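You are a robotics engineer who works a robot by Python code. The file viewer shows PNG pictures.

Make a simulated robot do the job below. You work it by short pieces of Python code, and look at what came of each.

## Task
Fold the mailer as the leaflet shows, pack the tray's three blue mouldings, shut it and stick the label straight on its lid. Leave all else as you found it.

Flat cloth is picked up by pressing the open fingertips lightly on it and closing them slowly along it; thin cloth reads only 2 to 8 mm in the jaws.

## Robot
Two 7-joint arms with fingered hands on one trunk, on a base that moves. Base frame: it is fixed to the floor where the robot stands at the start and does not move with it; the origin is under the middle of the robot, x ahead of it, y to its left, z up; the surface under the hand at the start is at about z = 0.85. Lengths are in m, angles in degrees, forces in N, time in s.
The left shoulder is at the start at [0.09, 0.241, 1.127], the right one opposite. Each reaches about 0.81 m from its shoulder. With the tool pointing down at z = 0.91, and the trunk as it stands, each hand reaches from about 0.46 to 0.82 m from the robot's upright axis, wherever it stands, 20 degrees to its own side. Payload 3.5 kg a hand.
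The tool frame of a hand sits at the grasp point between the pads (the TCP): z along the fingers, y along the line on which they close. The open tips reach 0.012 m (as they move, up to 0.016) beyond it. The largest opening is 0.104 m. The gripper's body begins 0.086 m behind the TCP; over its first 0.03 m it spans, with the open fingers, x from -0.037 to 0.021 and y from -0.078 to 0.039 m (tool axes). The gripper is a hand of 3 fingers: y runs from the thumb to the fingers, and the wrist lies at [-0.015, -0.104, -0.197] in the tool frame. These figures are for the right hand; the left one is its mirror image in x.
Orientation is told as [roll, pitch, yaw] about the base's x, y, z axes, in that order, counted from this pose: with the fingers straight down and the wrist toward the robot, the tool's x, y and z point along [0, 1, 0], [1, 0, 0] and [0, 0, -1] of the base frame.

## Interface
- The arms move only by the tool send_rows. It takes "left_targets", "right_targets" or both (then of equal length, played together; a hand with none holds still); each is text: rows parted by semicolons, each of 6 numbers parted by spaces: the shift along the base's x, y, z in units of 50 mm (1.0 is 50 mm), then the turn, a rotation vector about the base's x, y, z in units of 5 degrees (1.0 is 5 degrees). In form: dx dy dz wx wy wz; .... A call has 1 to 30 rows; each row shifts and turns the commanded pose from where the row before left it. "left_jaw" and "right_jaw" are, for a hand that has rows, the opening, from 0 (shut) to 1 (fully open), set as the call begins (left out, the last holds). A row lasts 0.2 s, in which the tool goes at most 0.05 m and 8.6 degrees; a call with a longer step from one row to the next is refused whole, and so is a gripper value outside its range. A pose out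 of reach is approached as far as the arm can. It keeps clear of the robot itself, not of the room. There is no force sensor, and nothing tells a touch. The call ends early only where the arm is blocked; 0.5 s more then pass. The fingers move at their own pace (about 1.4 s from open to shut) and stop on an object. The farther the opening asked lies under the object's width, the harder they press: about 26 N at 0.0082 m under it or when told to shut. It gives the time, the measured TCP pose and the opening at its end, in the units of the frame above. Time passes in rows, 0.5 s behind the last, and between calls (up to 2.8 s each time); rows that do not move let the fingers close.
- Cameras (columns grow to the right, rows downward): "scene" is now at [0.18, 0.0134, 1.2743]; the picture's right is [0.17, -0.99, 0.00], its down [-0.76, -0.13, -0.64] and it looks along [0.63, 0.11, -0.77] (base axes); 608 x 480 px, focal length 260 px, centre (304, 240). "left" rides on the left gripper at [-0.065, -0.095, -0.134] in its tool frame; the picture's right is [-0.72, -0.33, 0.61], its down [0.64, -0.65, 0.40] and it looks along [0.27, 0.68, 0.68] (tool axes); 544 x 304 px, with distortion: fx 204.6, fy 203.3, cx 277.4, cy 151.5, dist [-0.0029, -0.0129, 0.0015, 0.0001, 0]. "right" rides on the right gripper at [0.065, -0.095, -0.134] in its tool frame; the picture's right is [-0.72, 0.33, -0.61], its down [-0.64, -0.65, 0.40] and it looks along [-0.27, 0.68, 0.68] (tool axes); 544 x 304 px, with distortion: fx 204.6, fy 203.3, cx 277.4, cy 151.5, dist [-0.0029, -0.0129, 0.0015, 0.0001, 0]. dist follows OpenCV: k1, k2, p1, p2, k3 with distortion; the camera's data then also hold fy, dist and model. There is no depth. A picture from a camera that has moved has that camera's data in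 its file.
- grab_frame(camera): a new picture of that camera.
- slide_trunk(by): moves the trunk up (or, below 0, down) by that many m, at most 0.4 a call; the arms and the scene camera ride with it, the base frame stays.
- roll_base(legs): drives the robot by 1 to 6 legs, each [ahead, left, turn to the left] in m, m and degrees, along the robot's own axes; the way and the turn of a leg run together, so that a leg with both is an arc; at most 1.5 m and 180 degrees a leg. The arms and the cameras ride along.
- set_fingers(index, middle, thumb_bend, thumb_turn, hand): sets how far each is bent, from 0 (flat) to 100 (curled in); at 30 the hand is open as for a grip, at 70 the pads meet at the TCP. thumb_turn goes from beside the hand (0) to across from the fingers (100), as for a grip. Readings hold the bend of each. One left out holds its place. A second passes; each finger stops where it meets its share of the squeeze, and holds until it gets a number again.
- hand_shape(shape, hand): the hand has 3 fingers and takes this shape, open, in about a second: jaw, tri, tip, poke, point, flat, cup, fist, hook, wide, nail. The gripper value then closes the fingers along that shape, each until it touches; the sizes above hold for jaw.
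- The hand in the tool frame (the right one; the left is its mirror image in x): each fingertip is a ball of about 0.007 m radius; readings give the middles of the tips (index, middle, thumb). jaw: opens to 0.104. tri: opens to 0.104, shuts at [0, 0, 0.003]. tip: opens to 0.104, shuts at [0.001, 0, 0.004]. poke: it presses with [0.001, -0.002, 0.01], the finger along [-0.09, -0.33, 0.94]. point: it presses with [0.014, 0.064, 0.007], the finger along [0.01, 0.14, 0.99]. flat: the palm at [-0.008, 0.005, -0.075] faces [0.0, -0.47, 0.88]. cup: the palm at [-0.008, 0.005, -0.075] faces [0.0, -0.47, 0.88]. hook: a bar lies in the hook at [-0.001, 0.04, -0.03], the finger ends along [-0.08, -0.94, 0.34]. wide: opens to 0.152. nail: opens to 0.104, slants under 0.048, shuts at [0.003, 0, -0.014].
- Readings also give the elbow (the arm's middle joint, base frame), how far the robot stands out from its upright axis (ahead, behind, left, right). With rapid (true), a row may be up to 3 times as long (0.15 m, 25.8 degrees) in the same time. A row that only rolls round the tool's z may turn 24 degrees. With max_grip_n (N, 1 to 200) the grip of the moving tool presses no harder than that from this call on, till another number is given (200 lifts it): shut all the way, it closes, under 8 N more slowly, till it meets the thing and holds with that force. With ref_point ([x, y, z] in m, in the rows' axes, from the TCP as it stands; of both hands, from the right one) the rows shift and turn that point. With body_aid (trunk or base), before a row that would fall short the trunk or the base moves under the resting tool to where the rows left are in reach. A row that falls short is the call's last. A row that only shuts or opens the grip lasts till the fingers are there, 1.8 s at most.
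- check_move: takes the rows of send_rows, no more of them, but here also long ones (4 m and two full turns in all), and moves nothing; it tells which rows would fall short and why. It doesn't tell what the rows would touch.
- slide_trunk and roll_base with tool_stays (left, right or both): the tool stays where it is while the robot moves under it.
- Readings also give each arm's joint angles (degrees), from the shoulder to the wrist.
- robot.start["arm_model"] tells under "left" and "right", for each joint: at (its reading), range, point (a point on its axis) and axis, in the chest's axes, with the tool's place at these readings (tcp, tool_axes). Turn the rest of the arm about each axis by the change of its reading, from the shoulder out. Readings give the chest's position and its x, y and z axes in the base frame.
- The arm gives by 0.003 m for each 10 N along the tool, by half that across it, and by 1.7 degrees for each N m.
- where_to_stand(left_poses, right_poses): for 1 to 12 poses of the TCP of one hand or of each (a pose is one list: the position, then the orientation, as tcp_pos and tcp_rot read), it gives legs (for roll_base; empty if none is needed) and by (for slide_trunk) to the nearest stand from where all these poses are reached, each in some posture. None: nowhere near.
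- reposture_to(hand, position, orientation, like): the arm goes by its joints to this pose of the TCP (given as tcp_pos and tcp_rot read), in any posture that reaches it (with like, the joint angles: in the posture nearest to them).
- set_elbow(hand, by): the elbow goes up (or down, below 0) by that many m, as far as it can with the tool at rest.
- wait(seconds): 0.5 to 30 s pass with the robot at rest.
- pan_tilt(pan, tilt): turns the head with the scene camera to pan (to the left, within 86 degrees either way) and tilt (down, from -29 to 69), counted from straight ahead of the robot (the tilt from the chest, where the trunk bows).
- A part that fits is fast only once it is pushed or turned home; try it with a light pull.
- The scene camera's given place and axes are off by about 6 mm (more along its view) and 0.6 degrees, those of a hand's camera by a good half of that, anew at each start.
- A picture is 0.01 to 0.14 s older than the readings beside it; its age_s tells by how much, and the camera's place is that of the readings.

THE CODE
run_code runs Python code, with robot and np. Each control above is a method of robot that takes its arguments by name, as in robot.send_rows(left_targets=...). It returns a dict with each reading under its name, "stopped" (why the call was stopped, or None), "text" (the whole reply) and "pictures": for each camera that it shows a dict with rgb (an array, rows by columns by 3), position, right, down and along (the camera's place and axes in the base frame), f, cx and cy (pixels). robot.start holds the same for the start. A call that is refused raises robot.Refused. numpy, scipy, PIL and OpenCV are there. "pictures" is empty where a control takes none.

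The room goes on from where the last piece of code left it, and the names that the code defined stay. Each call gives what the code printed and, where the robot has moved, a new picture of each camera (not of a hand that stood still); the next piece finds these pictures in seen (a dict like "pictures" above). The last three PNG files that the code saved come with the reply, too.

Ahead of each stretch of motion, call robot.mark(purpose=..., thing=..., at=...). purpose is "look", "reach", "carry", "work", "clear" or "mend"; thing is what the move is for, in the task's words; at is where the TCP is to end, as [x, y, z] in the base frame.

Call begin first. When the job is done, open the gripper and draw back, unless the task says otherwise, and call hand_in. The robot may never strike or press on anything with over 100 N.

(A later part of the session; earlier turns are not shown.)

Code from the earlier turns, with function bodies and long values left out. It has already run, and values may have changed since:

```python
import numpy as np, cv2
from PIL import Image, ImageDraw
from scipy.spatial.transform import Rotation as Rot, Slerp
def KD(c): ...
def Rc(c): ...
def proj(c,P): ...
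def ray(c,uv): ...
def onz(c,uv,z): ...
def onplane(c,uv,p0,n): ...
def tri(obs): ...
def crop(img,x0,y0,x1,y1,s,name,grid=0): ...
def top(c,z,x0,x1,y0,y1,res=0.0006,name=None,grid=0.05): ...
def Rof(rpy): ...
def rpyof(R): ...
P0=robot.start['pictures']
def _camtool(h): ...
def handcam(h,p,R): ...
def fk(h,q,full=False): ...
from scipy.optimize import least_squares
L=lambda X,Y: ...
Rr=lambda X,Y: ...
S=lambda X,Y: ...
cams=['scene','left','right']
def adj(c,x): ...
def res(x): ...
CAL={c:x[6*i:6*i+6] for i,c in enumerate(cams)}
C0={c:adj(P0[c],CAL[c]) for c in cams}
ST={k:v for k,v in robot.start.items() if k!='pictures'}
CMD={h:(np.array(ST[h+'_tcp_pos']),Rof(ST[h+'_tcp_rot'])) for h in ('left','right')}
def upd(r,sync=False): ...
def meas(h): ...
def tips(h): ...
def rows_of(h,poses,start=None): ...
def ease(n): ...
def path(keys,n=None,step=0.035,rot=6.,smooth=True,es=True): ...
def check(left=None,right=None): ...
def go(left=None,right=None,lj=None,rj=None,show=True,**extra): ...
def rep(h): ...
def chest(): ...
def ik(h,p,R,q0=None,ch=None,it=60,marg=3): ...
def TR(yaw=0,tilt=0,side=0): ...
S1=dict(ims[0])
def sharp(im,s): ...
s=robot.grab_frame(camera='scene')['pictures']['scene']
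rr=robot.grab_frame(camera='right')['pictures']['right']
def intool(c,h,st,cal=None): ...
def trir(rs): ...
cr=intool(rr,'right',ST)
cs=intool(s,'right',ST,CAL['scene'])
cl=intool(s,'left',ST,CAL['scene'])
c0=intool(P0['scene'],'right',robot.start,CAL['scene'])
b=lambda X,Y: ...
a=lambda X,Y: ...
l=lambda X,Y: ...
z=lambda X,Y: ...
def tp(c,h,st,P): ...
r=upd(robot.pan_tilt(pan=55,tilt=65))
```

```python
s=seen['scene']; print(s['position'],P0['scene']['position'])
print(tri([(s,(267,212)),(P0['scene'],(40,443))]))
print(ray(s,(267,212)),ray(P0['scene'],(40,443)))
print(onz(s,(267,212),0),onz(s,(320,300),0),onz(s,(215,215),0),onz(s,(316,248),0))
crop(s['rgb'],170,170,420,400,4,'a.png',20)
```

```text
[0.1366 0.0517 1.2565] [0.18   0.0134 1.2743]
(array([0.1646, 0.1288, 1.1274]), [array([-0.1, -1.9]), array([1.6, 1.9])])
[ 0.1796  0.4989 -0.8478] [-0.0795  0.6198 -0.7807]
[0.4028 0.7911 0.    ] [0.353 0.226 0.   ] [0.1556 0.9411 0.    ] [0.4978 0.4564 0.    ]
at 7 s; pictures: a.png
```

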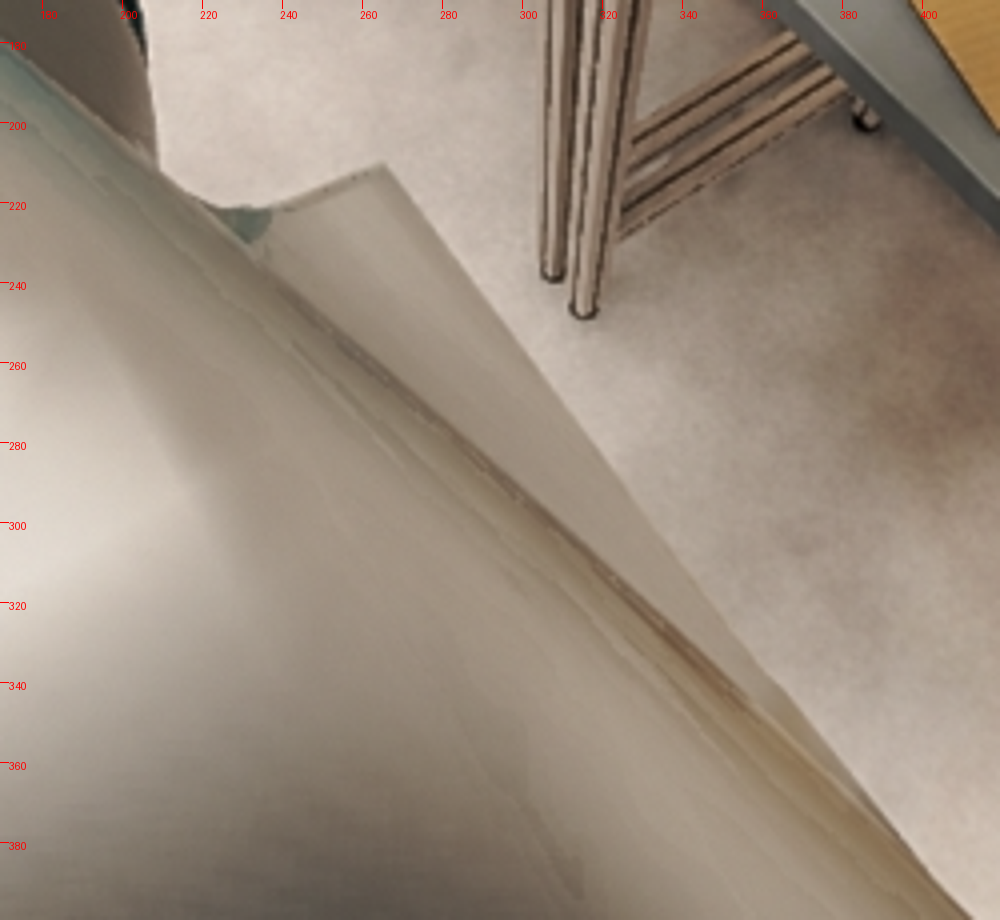

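```python
robot.mark(purpose='reach',thing='mailer',at=[0.46,0.02,0.954])
upd(robot.pan_tilt(pan=0,tilt=50))
r=upd(robot.roll_base(legs=[[0.031,0.248,-14.3]]),True); print(r['text'])
r=upd(robot.slide_trunk(by=0.09,tool_stays='both'),True); print(r['text'])
```

```text
t: 11.3
left_tcp_pos: [0.5751, 0.4252, 0.9954]
left_tcp_rot: [0.0, 0.1, -14.9]
left_finger_gap: 0.104
left_shape: jaw
left_bend: [30.0, 30.0, 30.0, 97.0]
left_fingertips: [[-0.0058, 0.0585, 0.003], [0.0109, 0.0589, 0.0042], [-0.0001, -0.0597, 0.0014]]
left_joint angles: [45.8, 48.4, -2.2, 134.7, 55.0, -114.7, 36.8]
left_elbow: [0.4014, 0.6312, 0.9767]
right_tcp_pos: [0.4616, 0.0145, 0.9546]
right_tcp_rot: [0.7, -12.2, 9.7]
right_finger_gap: 0.0979
right_shape: nail
right_bend: [31.0, 93.0, 30.0, 97.0]
right_fingertips: [[0.0004, 0.0578, 0.0018], [-0.009, -0.0031, -0.0467], [0.0001, -0.0597, 0.0014]]
right_joint angles: [64.8, 46.0, -51.7, 143.8, 40.7, -87.9, 54.2]
right_elbow: [0.22, -0.262, 1.0087]
trunk travel left (down, up): [-0.226, 0.528]
robot x, y, heading: [0.0635, 0.2396, -14.9]
stands out: [0.525, 0.24, 0.543, 0.515]
chest position: [0.129, 0.2209, 1.131]
chest axes: [[0.9479, -0.2522, -0.1947], [0.257, 0.9664, -0.0003], [0.1882, -0.0498, 0.9809]]
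head pan, tilt: [0.0, 49.9]
t: 13.6
left_tcp_pos: [0.5752, 0.4255, 0.9951]
left_tcp_rot: [0.0, 0.1, -14.9]
left_finger_gap: 0.104
left_shape: jaw
left_bend: [30.0, 30.0, 30.0, 97.0]
left_fingertips: [[-0.0058, 0.0585, 0.003], [0.0109, 0.0589, 0.0042], [-0.0001, -0.0597, 0.0014]]
left_joint angles: [25.9, 46.7, -5.3, 130.2, 41.9, -98.1, 31.6]
left_elbow: [0.3307, 0.6411, 1.0291]
right_tcp_pos: [0.4618, 0.015, 0.9542]
right_tcp_rot: [0.7, -12.2, 9.7]
right_finger_gap: 0.0979
right_shape: nail
right_bend: [31.0, 93.0, 30.0, 97.0]
right_fingertips: [[0.0004, 0.0578, 0.0018], [-0.009, -0.0031, -0.0467], [0.0001, -0.0597, 0.0014]]
right_joint angles: [50.3, 47.7, -60.3, 134.2, 25.9, -72.0, 51.8]
right_elbow: [0.1632, -0.25, 1.0684]
trunk travel left (down, up): [-0.316, 0.438]
robot x, y, heading: [0.0637, 0.2401, -14.9]
stands out: [0.525, 0.24, 0.535, 0.519]
chest position: [0.1021, 0.2282, 1.2197]
chest axes: [[0.9597, -0.2555, -0.1166], [0.2573, 0.9663, 0.0], [0.1127, -0.03, 0.9932]]
head pan, tilt: [0.0, 49.9]
at 14 s; pictures: scene, right, left
```

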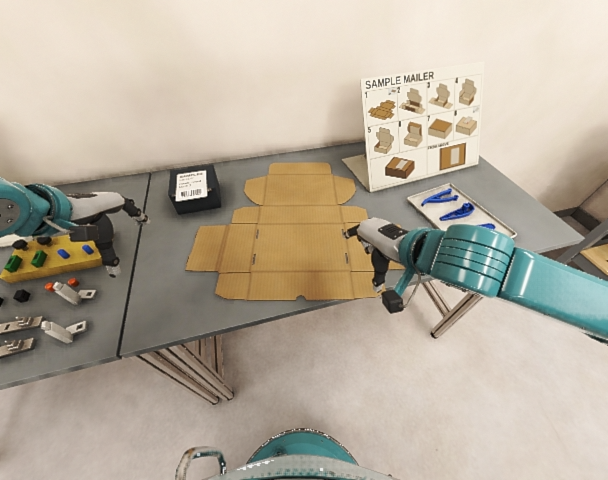

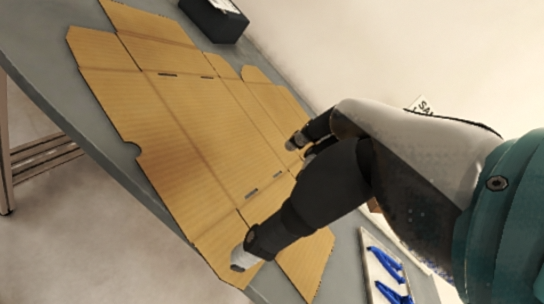

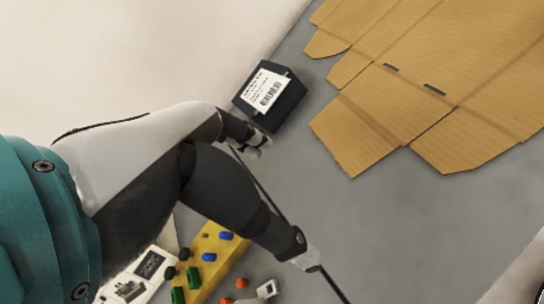

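```python
helper4=r'''
MB={'o':np.array([0.60975,0.10254,0.850]),'yaw':-14.28}
def RM(): return Rot.from_euler('z',MB['yaw'],degrees=True).as_matrix()
def W(v,u=None,z=None):
    P=np.array(v if u is None else [v,u,z],float); return MB['o']+P@RM().T/1000
def Mf(P): return (np.array(P)-MB['o'])@RM()*1000
def TM(yaw=0,tilt=0,side=0): return TR(yaw+MB['yaw'],tilt,side)
def cam(name,c=None):
    c=c or robot.grab_frame(camera=name)['pictures'][name]; return adj(c,CAL[name])
def topm(c,z,v0,v1,u0,u1,res=0.5,name=None,grid=20):
    vs=np.arange(v1,v0,-res); us=np.arange(u1,u0,-res)
    V,U=np.meshgrid(vs,us,indexing='ij')
    uv=proj(c,W(np.stack([V,U,np.full_like(V,z)],-1))).astype(np.float32)
    im=cv2.remap(c['rgb'],uv[...,0],uv[...,1],cv2.INTER_CUBIC)
    if name:
        I=Image.fromarray(im); d=ImageDraw.Draw(I)
        for x in np.arange(np.ceil(v0/grid)*grid,v1,grid):
            for y in np.arange(np.ceil(u0/grid)*grid,u1,grid):
                a=(u1-y)/res;b=(v1-x)/res
                d.line([(a-1,b),(a+1,b)],fill=(255,0,0));d.line([(a,b-1),(a,b+1)],fill=(255,0,0))
            d.text((2,(v1-x)/res-5),'%d'%x,fill=(255,0,0))
        for y in np.arange(np.ceil(u0/grid)*grid,u1,grid): d.text(((u1-y)/res-8,2),'%d'%y,fill=(255,0,0))
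        I.save(name)
    return im
'''
open('helper4.py','w').write(helper4); exec(helper4)
C1={k:cam(k,seen[k]) for k in seen}
topm(C1['right'],3,-170,380,-290,290,0.5,'a.png')
topm(C1['left'],3,-170,380,-290,290,0.5,'b.png')
_=topm(C1['scene'],3,-170,380,-290,290,0.5,'c.png')
```

```text
at 14 s; pictures: a.png, b.png, c.png
```

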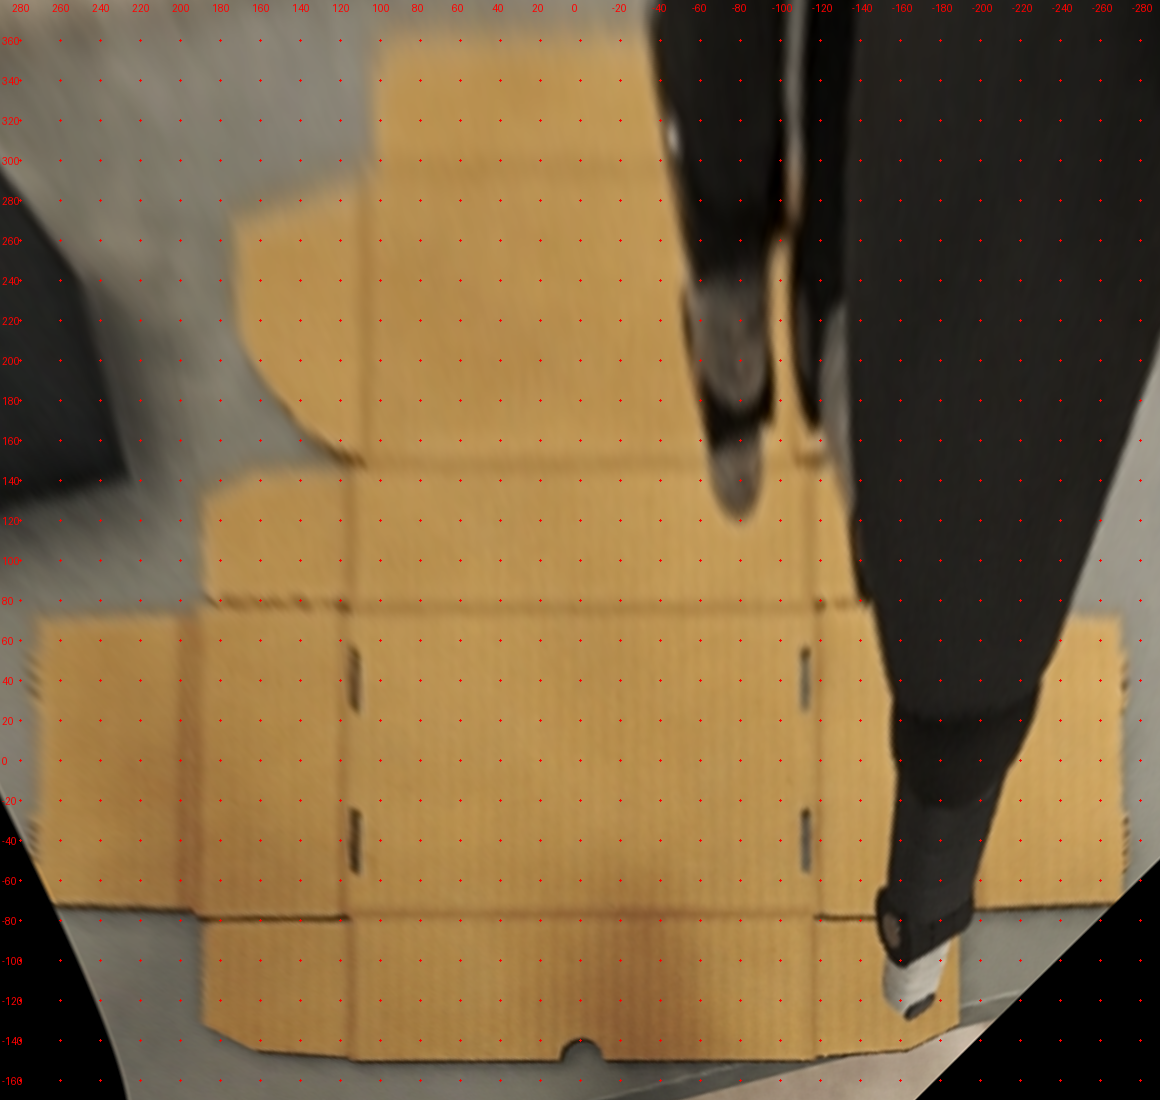

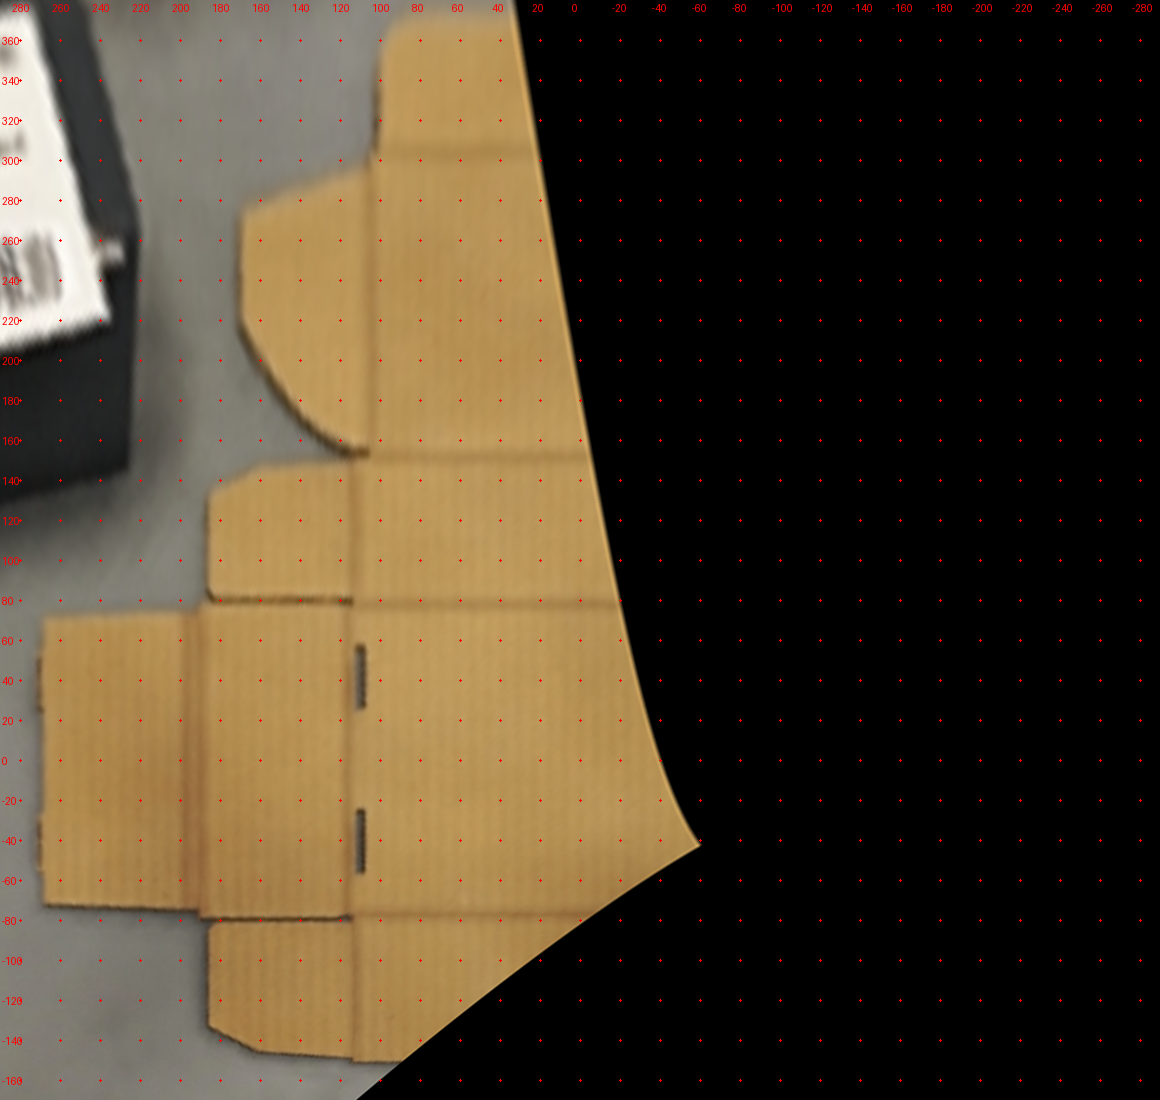

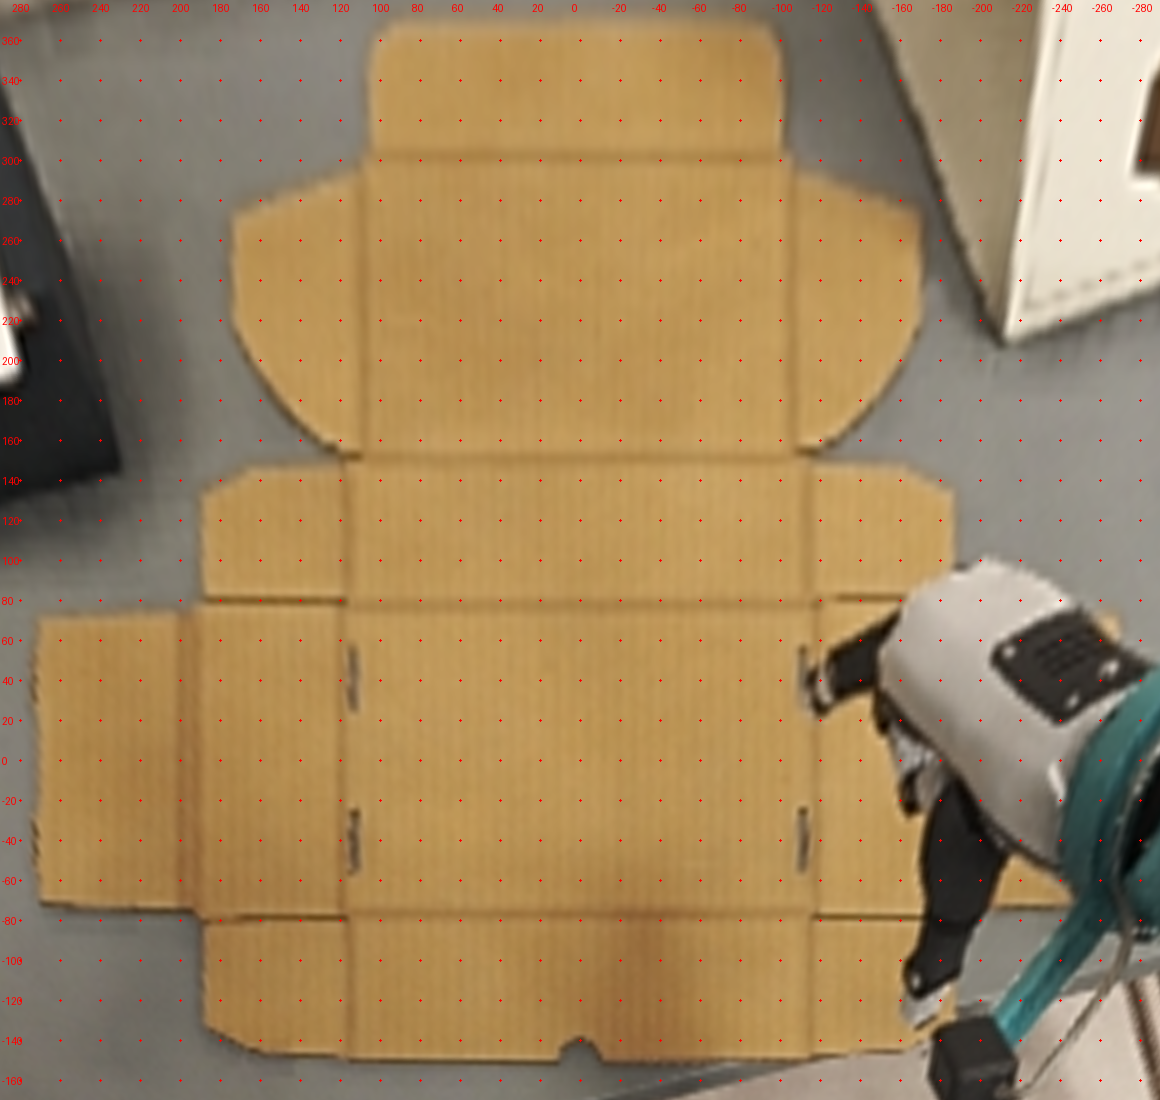

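```python
helper5=r'''
# panels in flat coordinates (v,u) mm; hinge: (point, axis) such that + angle folds up
def _mk():
    P={}
    P['base']=(None,None,None,[(-77,-118),(77,-118),(77,118),(-77,118)])
    P['F']=('base',(-77,0),(0,1),[(-77,-114.5),(-150,-114.5),(-150,114.5),(-77,114.5)])
    P['B']=('base',(77,0),(0,-1),[(77,-114.5),(151,-114.5),(151,114.5),(77,114.5)])
    P['lid']=('B',(151,0),(0,-1),[(151,-107),(301,-107),(301,107),(151,107)])
    P['tuck']=('lid',(301,0),(0,-1),[(301,-102),(355,-101),(367,-89),(367,89),(355,101),(301,102)])
    for s,n in ((1,'L'),(-1,'R')):
        f=lambda l:[(v,s*u) for v,u in l]
        P['eF'+n]=('F',(0,s*114.5),(s,0),f([(-80,114.5),(-80,187.5),(-133,187.5),(-145,163),(-148,114.5)]))
        P['eB'+n]=('B',(0,s*114.5),(s,0),f([(80,114.5),(80,187.5),(133,187.5),(145,163),(148,114.5)]))
        P['w'+n]=('lid',(0,s*107),(s,0),f([(153,107),(155,122),(168,140),(190,157),(220,171),(274,171),(295,107)]))
        P['o'+n]=('base',(0,s*118),(s,0),f([(-78,118),(-78,190),(78,190),(78,118)]))
        P['s'+n]=('o'+n,(0,s*190),(s,0),f([(-75,190),(-75,198),(75,198),(75,190)]))
        P['i'+n]=('s'+n,(0,s*198),(s,0),f([(-75,198),(-72,269.5),(-54,269.5),(-54,273),(-27,273),(-27,269.5),(27,269.5),(27,273),(54,273),(54,269.5),(72,269.5),(75,198)]))
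    return P
PAN=_mk(); ANG={k:0. for k in PAN}; HZ=1.5
def pT(name,A=None):
    A=A or ANG
    par,pt,ax,_=PAN[name]
    if par is None: return np.eye(4)
    R=Rot.from_rotvec(np.radians(A[name])*np.array([ax[0],ax[1],0.])).as_matrix(); p=np.array([pt[0],pt[1],HZ])
    M=np.eye(4);M[:3,:3]=R;M[:3,3]=p-R@p
    return pT(par,A)@M
def pP(name,pts,A=None):
    T=pT(name,A); return np.array(pts,float)@T[:3,:3].T+T[:3,3]
def poly(name,A=None,z=HZ): return pP(name,[(v,u,z) for v,u in PAN[name][3]],A)
def overlay(c,name,box=None,s=4,A=None,extra=[],only=None,col=(0,255,255)):
    H,Wd=c['rgb'].shape[:2]; x0,y0,x1,y1=box or (0,0,Wd,H)
    im=Image.fromarray(c['rgb'][y0:y1,x0:x1]).resize((int((x1-x0)*s),int((y1-y0)*s)),Image.BICUBIC); d=ImageDraw.Draw(im)
    for k in (only if only is not None else PAN):
        Pp=poly(k,A); Pp=np.r_[Pp,Pp[:1]]
        for a,b in zip(Pp[:-1],Pp[1:]):
            n=max(2,int(np.linalg.norm(b-a)/3)); uv=(proj(c,W(np.linspace(a,b,n)))-[x0,y0]+.5)*s
            for q in uv:
                if abs(q).max()<5000: d.point(tuple(q),fill=col); d.point((q[0]+1,q[1]),fill=col)
    for P in extra:
        q=(proj(c,P)-[x0,y0]+.5)*s; d.ellipse([q[0]-3,q[1]-3,q[0]+3,q[1]+3],outline=(255,0,0))
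    for x in range((x0//20+1)*20,x1,20): d.line([((x-x0+.5)*s,0),((x-x0+.5)*s,8)],fill=(255,0,0)); d.text(((x-x0)*s,9),str(x),fill=(255,0,0))
    for y in range((y0//20+1)*20,y1,20): d.line([(0,(y-y0+.5)*s),(8,(y-y0+.5)*s)],fill=(255,0,0)); d.text((9,(y-y0)*s),str(y),fill=(255,0,0))
    im.save(name)
def handsph(h,p,R,ft=None,arm=True):
    """spheres (world centre, radius, name) of the rigid part + rough fingers"""
    m=-1 if h=='left' else 1; out=[]
    def seg(a,b,ra,rb,nm,n=4):
        for t in np.linspace(0,1,n): out.append((np.array(a)*(1-t)+np.array(b)*t,ra*(1-t)+rb*t,nm))
    seg((-15,-104,-197),(-15,-62,-141),45,36,'wrist')
    seg((-12,-45,-122),(2,22,-80),27,17,'palm'); seg((-15,-45,-122),(-14,22,-80),24,15,'palm')
    out.append((np.array((70,-103,-147.)),32,'cam')); seg((10,-80,-160),(60,-100,-150),10,10,'cam',3)
    ft=np.array(ft if ft is not None else ST[h+'_fingertips'])*1000*[m,1,1]
    for t,b,nm,L,sg in ((ft[0],np.array((10,33,-72.)),'index',84,1),(ft[1],np.array((-11,33,-72.)),'middle',84,1),(ft[2],np.array((5,-28,-95.)),'thumb',106,-1)):
        d=t-b; l=np.linalg.norm(d); n=np.array([0,d[2],-d[1]])/l*sg; bow=np.sqrt(max(L*L-l*l,0))*0.42*(0.2 if l>L-6 else 1)
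        for a in np.linspace(0,1,8):
            r=(7+3*(1-a)) if nm!='thumb' else np.interp(a,[0,.3,.55,.8,1],[17,18,12,10.5,7.5])
            out.append((b+d*a+n*bow*4*a*(1-a),r,nm+('tip' if a==1 else '')))
    return [(p+R@(c*[m,1,1])/1000,r/1000,nm) for c,r,nm in out]
def pdist(name,Pm,A=None):
    T=pT(name,A); q=(np.array(Pm)-T[:3,3])@T[:3,:3]
    c=np.array(PAN[name][3],np.float32)
    d=np.array([max(0,-cv2.pointPolygonTest(c,(float(a[0]),float(a[1])),True)) for a in q])
    return np.hypot(d,np.maximum(np.abs(q[:,2]-HZ)-1.5,0))
def clear(h,p,R,A=None,ft=None,lim=6):
    S=handsph(h,p,R,ft); C=Mf(np.array([s[0] for s in S])); r=np.array([s[1] for s in S])*1000; out={}
    for k in PAN:
        d=pdist(k,C,A)-r; i=d.argmin()
        if d[i]<lim: out[k]=(S[i][2],round(float(d[i]),1))
    d=C[:,2]-r; i=d.argmin()
    if d[i]<lim: out['table']=(S[i][2],round(float(d[i]),1))
    return out
def hh(l,r,fl=None,fr=None):
    a=handsph('left',*l,fl);b=handsph('right',*r,fr)
    A=np.array([s[0] for s in a]);B=np.array([s[0] for s in b])
    d=np.linalg.norm(A[:,None]-B[None],axis=2)-np.array([s[1] for s in a])[:,None]-np.array([s[1] for s in b])[None]
    i,j=np.unravel_index(d.argmin(),d.shape); return round(float(d[i,j])*1000),a[i][2],b[j][2]
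def at(pt,Pm,R):
    """TCP pose that puts tool point pt (m) on mailer point Pm (mm)"""
    return (W(Pm)-R@np.array(pt),R)
def ok(left=None,right=None):
    t=check(left[:30] if left else None,right[:30] if right else None)
    good='short' not in t
    if not good: print(t)
    return good
'''
open('helper5.py','w').write(helper5); exec(helper5)
Lh=(W(25,35,32),TM(-65,0)); Rh=(W(-150,-32,35),TM(15,20))
pL=path([CMD['left'],(W(25,150,100),TM(-40,0)),Lh]); pR=path([CMD['right'],Rh],n=len(pL))
print(len(pL),check(pL,pR)); print(hh(Lh,Rh), clear('left',*Lh),clear('right',*Rh))
print(ik('left',*Lh)[:3],ik('right',*Rh)[:3],ik('right',W(-160,-32,10),TM(15,30))[:3])
```

```text
11 every row is in reach
left fingertips at the last pose, as now bent (base frame): [[0.648, 0.072, 0.88], [0.665, 0.075, 0.879], [0.632, 0.189, 0.881]]
right fingertips at the last pose, as now bent (base frame): [[0.511, 0.108, 0.903], [0.436, 0.098, 0.928], [0.4, 0.106, 0.863]]
(109, 'cam', 'index') {} {'table': ('thumbtip', 5.8)}
(array([ 59.0096,  10.5065, -42.9818,  63.5171,  59.3996, -69.2947, -34.4227]), np.float64(2.559757272939439e-05), np.float64(0.004247497116018241)) (array([ 37.7104,  27.3128, -73.6926, 126.8167, -13.1476, -81.3647,  64.9006]), np.float64(4.570099174310899e-06), np.float64(0.0010331518183901668)) (array([ 27.164 ,  29.0182, -75.0815, 123.2036, -34.2041, -70.6016,  70.7517]), np.float64(1.5494176917656856e-05), np.float64(0.001095573761317816))
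at 16 s; pictures: scene
```

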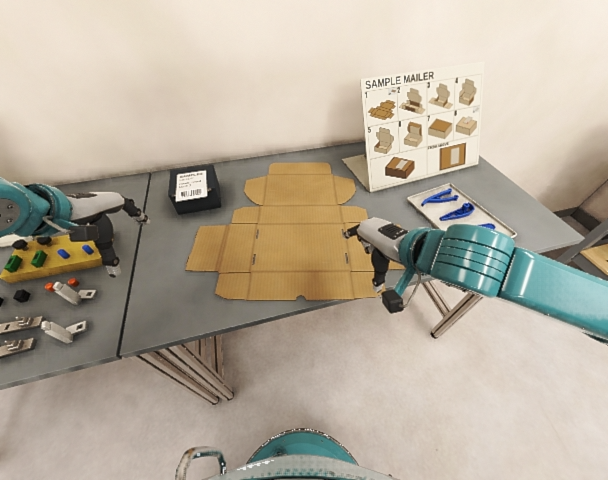

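```python
robot.mark(purpose='reach',thing='mailer front wall',at=Rh[0].tolist())
r=go(pL,pR,lj=0.6,rj=0.33)
print(ST['left_fingertips'],ST['right_fingertips']); print(Mf(tips('left')),Mf(tips('right')))
def snap(): return {k:cam(k) for k in ('scene','left','right')}
C=snap()
overlay(C['right'],'a.png',(120,60,420,304),4,extra=tips('right'))
overlay(C['scene'],'b.png',(170,150,430,340),4.5,extra=list(tips('right'))+list(tips('left')))
overlay(C['left'],'c.png',(180,0,544,304),3.2,extra=list(tips('right'))+list(tips('left')))
```

```text
left t 19.1 pos [0.644  0.1297 0.884 ] rpy [0.3, -0.1, -79.5] err mm [ 1.4 -0.6  2. ] deg [-0.  -0.3 -0.2] gap 0.0634 bend [46.0, 46.0, 46.0, 99.0] q [57.6, 8.7, -39.0, 63.0, 56.3, -71.0, -36.4]
right t 19.1 pos [0.4554 0.1062 0.8839] rpy [-0.2, -20.0, 0.8] err mm [-1.1 -2.3 -1.1] deg [-0.2 -0.   0. ] gap 0.0351 bend [69.0, 93.0, 48.0, 100.0] q [36.6, 27.4, -73.1, 126.6, -13.5, -80.8, 64.2]
[[-0.0058, 0.0371, 0.004], [0.011, 0.0375, 0.0041], [-0.0001, -0.0388, 0.0027]] [[0.0026, 0.0238, -0.0147], [-0.009, -0.0031, -0.0467], [0.0021, -0.0251, -0.0154]]
[[36.7984 -1.3435 30.0344]
 [52.2195  5.3349 30.0231]
 [10.154  69.9561 31.2318]] [[-134.4304  -27.4538   55.8449]
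 [-166.4299  -47.9739   76.7526]
 [-178.9013  -39.9517   39.7796]]
at 19 s; pictures: scene, right, left, a.png, b.png, c.png
```

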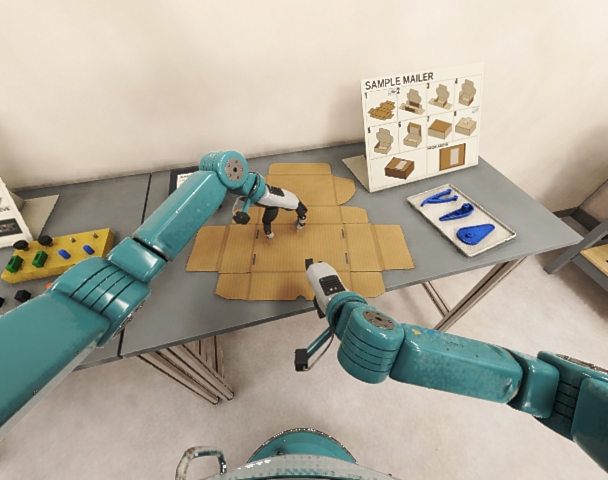

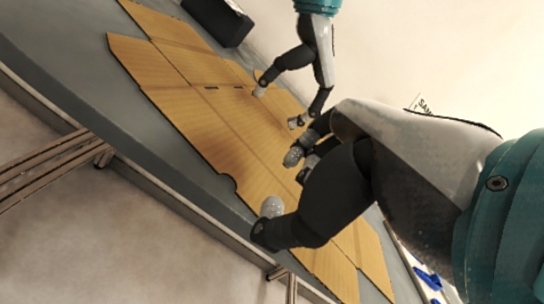

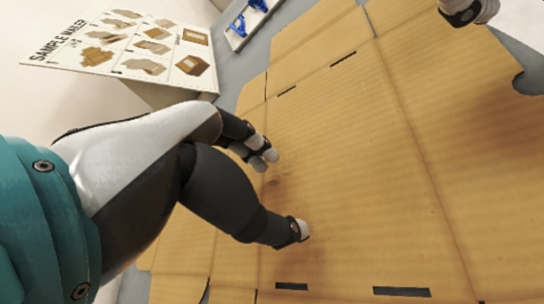

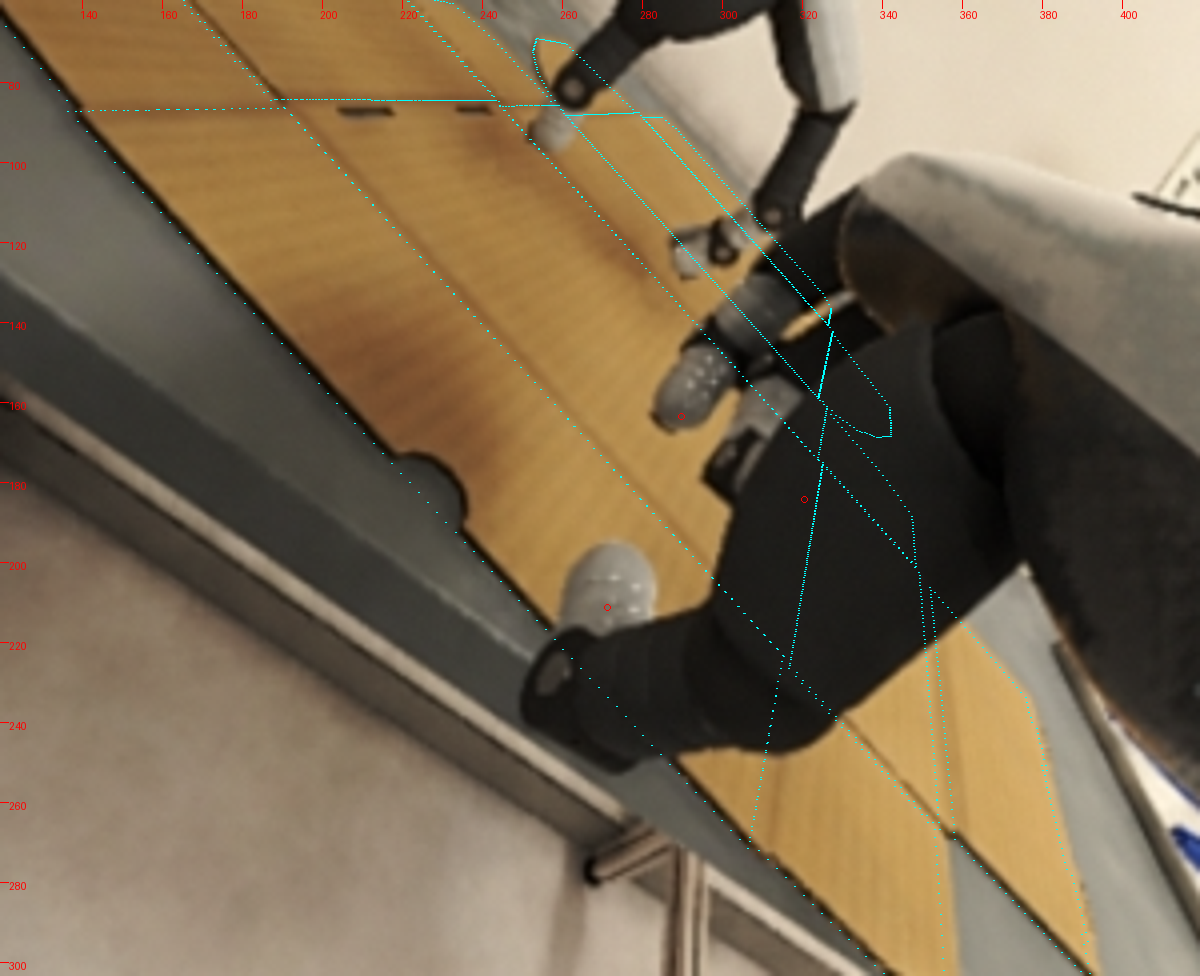

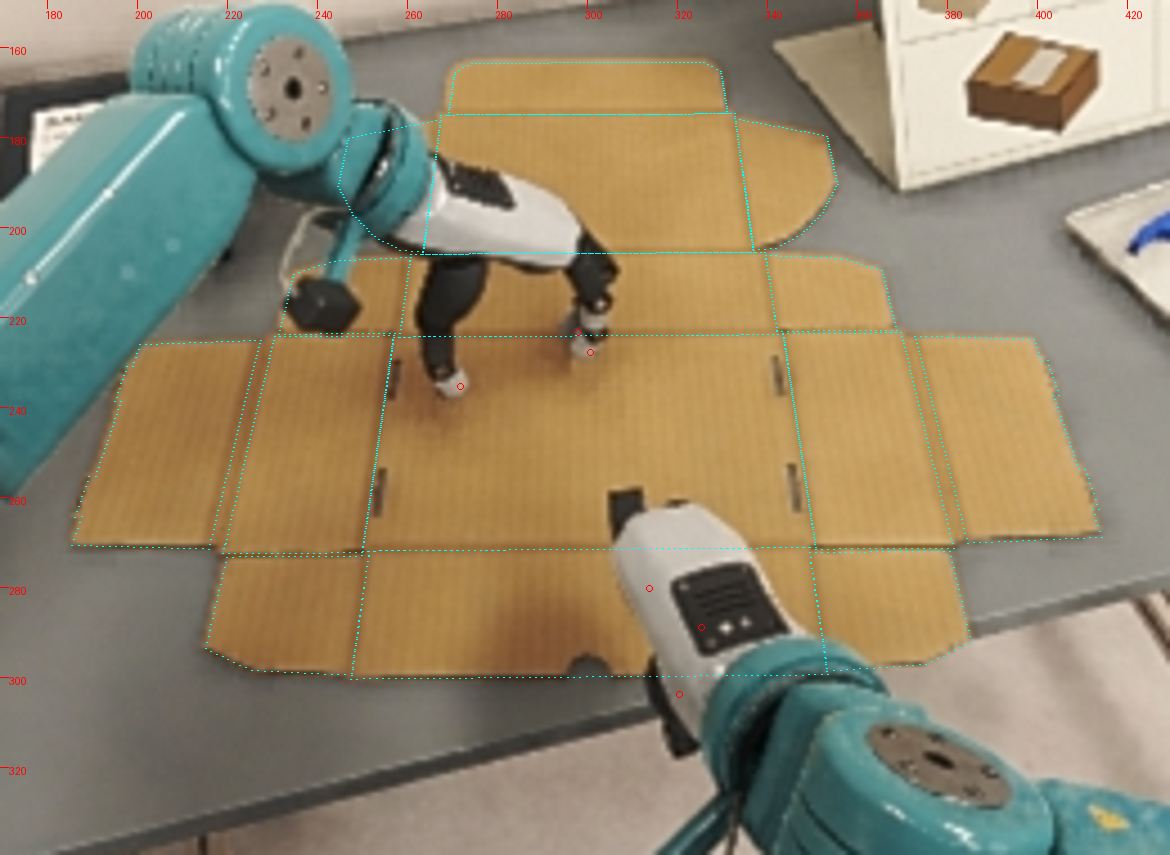

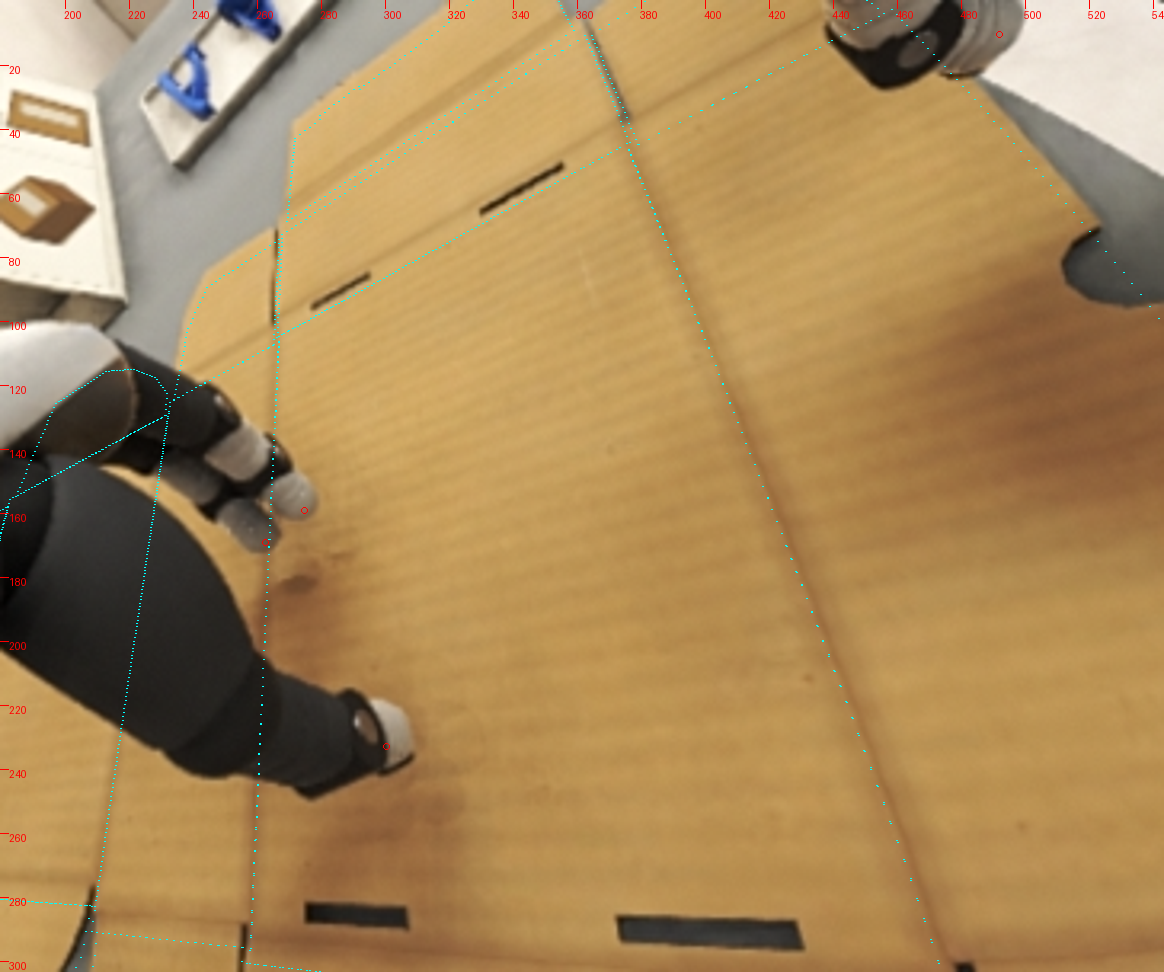

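```python
def unadj(c,x):
    c=dict(c); c['position']=c['position']-x[:3]; M=Rot.from_rotvec(x[3:]).as_matrix().T@Rc(c); c['right'],c['down'],c['along']=M; return c
RAW=[(k,P0[k]) for k in P0]+[('scene',S1),('right',rr)]+[(k,unadj(C1[k],CAL[k])) for k in C1]+[(k,unadj(C[k],CAL[k])) for k in C]
# corrections in the camera's own axes from now on
def adj(c,x):
    c=dict(c); M=Rc(c); c['position']=c['position']+M.T@x[:3]; M=Rot.from_rotvec(x[3:]).as_matrix()@M; c['right'],c['down'],c['along']=M; return c
CAL={k:np.r_[Rc(P0[k])@CAL[k][:3],CAL[k][3:]] for k in CAL}
from scipy.optimize import minimize
from scipy.ndimage import map_coordinates, gaussian_filter
# edge points of the flat blank's top face: outline against the table, and crease lines
def outline():
    segs=[((-150,-110),(-150,-16)),((-150,16),(-150,110)),((367,-80),(367,80))]
    for s in (1,-1):
        segs+=[((-85,s*187.5),(-130,s*187.5)),((85,s*187.5),(130,s*187.5)),((-22,s*269.5),(22,s*269.5)),((-74.7,s*204),(-72.2,s*265)),((74.7,s*204),(72.2,s*265)),((225,s*171),(270,s*171)),((306,s*102),(350,s*101))]
    return segs
creases=[((-77,-108),(-77,108)),((77,-108),(77,108)),((151,-100),(151,100)),((301,-95),(301,95))]
for s in (1,-1): creases+=[((-85,s*114.5),(-145,s*114.5)),((85,s*114.5),(145,s*114.5)),((160,s*107),(290,s*107)),((-20,s*118),(20,s*118)),((-70,s*194),(70,s*194))]
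def find(c):
    rgb=c['rgb'].astype(float); g=gaussian_filter(rgb[...,1],0.6); card=(rgb[...,0]-rgb[...,2])/(rgb.sum(2)+1)>0.14
    out=[]
    for ci,(a,b) in enumerate(creases):
        a=np.array(a,float);b=np.array(b,float);Ln=np.linalg.norm(b-a);t=(b-a)/Ln;n=np.array([-t[1],t[0]])
        k=max(1,int(Ln/35))
        for j in range(k):
            ss=np.linspace(j*Ln/k,(j+1)*Ln/k,25); off=np.arange(-11,11.01,0.25)
            Pp=a+ss[:,None,None]*t+off[None,:,None]*n
            uv=proj(c,W(np.concatenate([Pp,np.full(Pp.shape[:2]+(1,),3.)],-1)))
            H,Wd=g.shape
            if uv[...,0].min()<1 or uv[...,0].max()>Wd-2 or uv[...,1].min()<1 or uv[...,1].max()>H-2: continue
            if card[uv[...,1].round().astype(int),uv[...,0].round().astype(int)].mean()<0.995: continue
            mmpx=22/np.linalg.norm(uv[12,-1]-uv[12,0])
            pr=map_coordinates(g,[uv[...,1],uv[...,0]],order=3).mean(0); pr=pr-np.linspace(pr[:4].mean(),pr[-4:].mean(),len(pr))
            if pr.min()>-5 or mmpx>3.2: continue
            w=np.maximum(0,-pr+0.45*pr.min()); o=(w*off).sum()/w.sum()
            q=a+ss.mean()*t+o*n; out.append((ci,proj(c,W(q[0],q[1],3))))
    for s in (1,-1):
        for sv in (1,-1):
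            V,U=np.meshgrid(np.arange(-23,23.01,.25)+sv*40.5,np.arange(-10,10.01,.25)+s*112,indexing='ij')
            uv=proj(c,W(np.stack([V,U,np.full_like(V,3)],-1)))
            if uv[...,0].min()<1 or uv[...,0].max()>Wd-2 or uv[...,1].min()<1 or uv[...,1].max()>H-2: continue
            Rd=map_coordinates(rgb[...,0],[uv[...,1],uv[...,0]],order=1); bg=np.median(Rd); m=Rd<bg-0.5*(bg-Rd.min())
            if m[0].any() or m[-1].any() or m[:,0].any() or m[:,-1].any(): continue
            out.append(((sv,s),proj(c,W(V[m].mean(),U[m].mean(),3))))
    return out
OBS=[find(adj(c,CAL[k])) for k,c in RAW]; print([len(o) for o in OBS])
def resid(x,verbose=False):
    cal={k:x[6*i:6*i+6] for i,k in enumerate(cams)}; o=MB['o']+x[18:21]; Rm=Rot.from_euler('z',MB['yaw']+x[21],degrees=True).as_matrix(); g=x[22:]
    r=[]
    for (k,c),ob in zip(RAW,OBS):
        cc=adj(c,cal[k]); r1=[]
        for key,uv in ob:
            if isinstance(key,tuple): r1+=list(proj(cc,o+Rm@np.array([key[0]*(40.5+g[0]),key[1]*(112+g[1]),3])/1000)-uv)
            else:
                a,b=[np.array(p,float) for p in creases[key]]
                if key<2: a[0]+=np.sign(a[0])*g[2]; b[0]=a[0]
                elif key<4: a[0]+=g[1+key]; b[0]=a[0]
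                else: j=(key-4)%5; a[1]+=np.sign(a[1])*g[5+max(j-1,0)]; b[1]=a[1]
                Mm=Rc(cc); A_=o+Rm@np.r_[a,3]/1000-cc['position']; B_=o+Rm@np.r_[b,3]/1000-cc['position']
                nn=np.cross(A_,B_); nn/=np.linalg.norm(nn); d=ray(cc,uv); r1.append(c['f']*(nn@d))
        if verbose: print(k,np.round(np.sqrt(np.mean(np.square(r1))),2) if r1 else None)
        r+=[q/0.35 for q in r1]
    for k in cams:
        f=1 if k=='scene' else .55
        r+=list(cal[k][:3]/(0.004*f))+list(cal[k][3:]/(0.007*f))
    r+=list(g/2)
    return np.array(r)
x0=np.r_[np.concatenate([CAL[k] for k in cams]),np.zeros(4+9)]
sol=least_squares(resid,x0,x_scale=np.r_[np.full(21,0.001),0.1,np.ones(9)],loss='soft_l1',max_nfev=12)
x=sol.x; print(x[:18].reshape(3,6),x[18:22],x[22:]); _=resid(x,True)
```

```text
[29, 30, 23, 28, 27, 25, 24, 19, 22, 11, 16]
[[ 0.0014 -0.0016  0.0042 -0.0015 -0.0033  0.0032]
 [ 0.0014  0.0011 -0.0038  0.0073 -0.0038  0.007 ]
 [-0.0019  0.003  -0.0014  0.0028 -0.0075  0.0013]] [-0.0034 -0.002   0.0003  0.2844] [ 0.1867 -0.0747 -0.169  -1.4478 -0.898   0.2629 -0.3089  0.2241  0.5973]
scene 0.12
right 0.13
left 0.17
scene 0.13
right 0.28
scene 0.13
right 0.28
left 0.15
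scene 0.45
left 0.4
right 0.29
at 19 s; pictures: none, as the robot has not moved
```

```python
CAL={k:x[6*i:6*i+6] for i,k in enumerate(cams)}
MB['o']=MB['o']+x[18:21]; MB['yaw']+=x[21]; print(MB)
C=snap()
print(Mf(tips('right')),Mf(tips('left')))
overlay(C['left'],'a.png',(420,0,520,50),12,extra=list(tips('right')),only=['F'])
overlay(C['right'],'b.png',(230,125,340,265),8,extra=tips('right'),only=['F'])
overlay(C['right'],'c.png',(240,40,345,140),10,extra=tips('left'),only=[])
```

```text
{'o': array([0.6063, 0.1005, 0.8503]), 'yaw': np.float64(-13.995600000151477)}
[[-131.7441  -24.0186   55.5047]
 [-163.8451  -44.3796   76.4124]
 [-176.2765  -36.2955   39.4394]] [[39.6122  1.2414 29.6942]
 [55.0662  7.8432 29.6829]
 [13.3221 72.6724 30.8916]]
at 19 s; pictures: a.png, b.png, c.png
```

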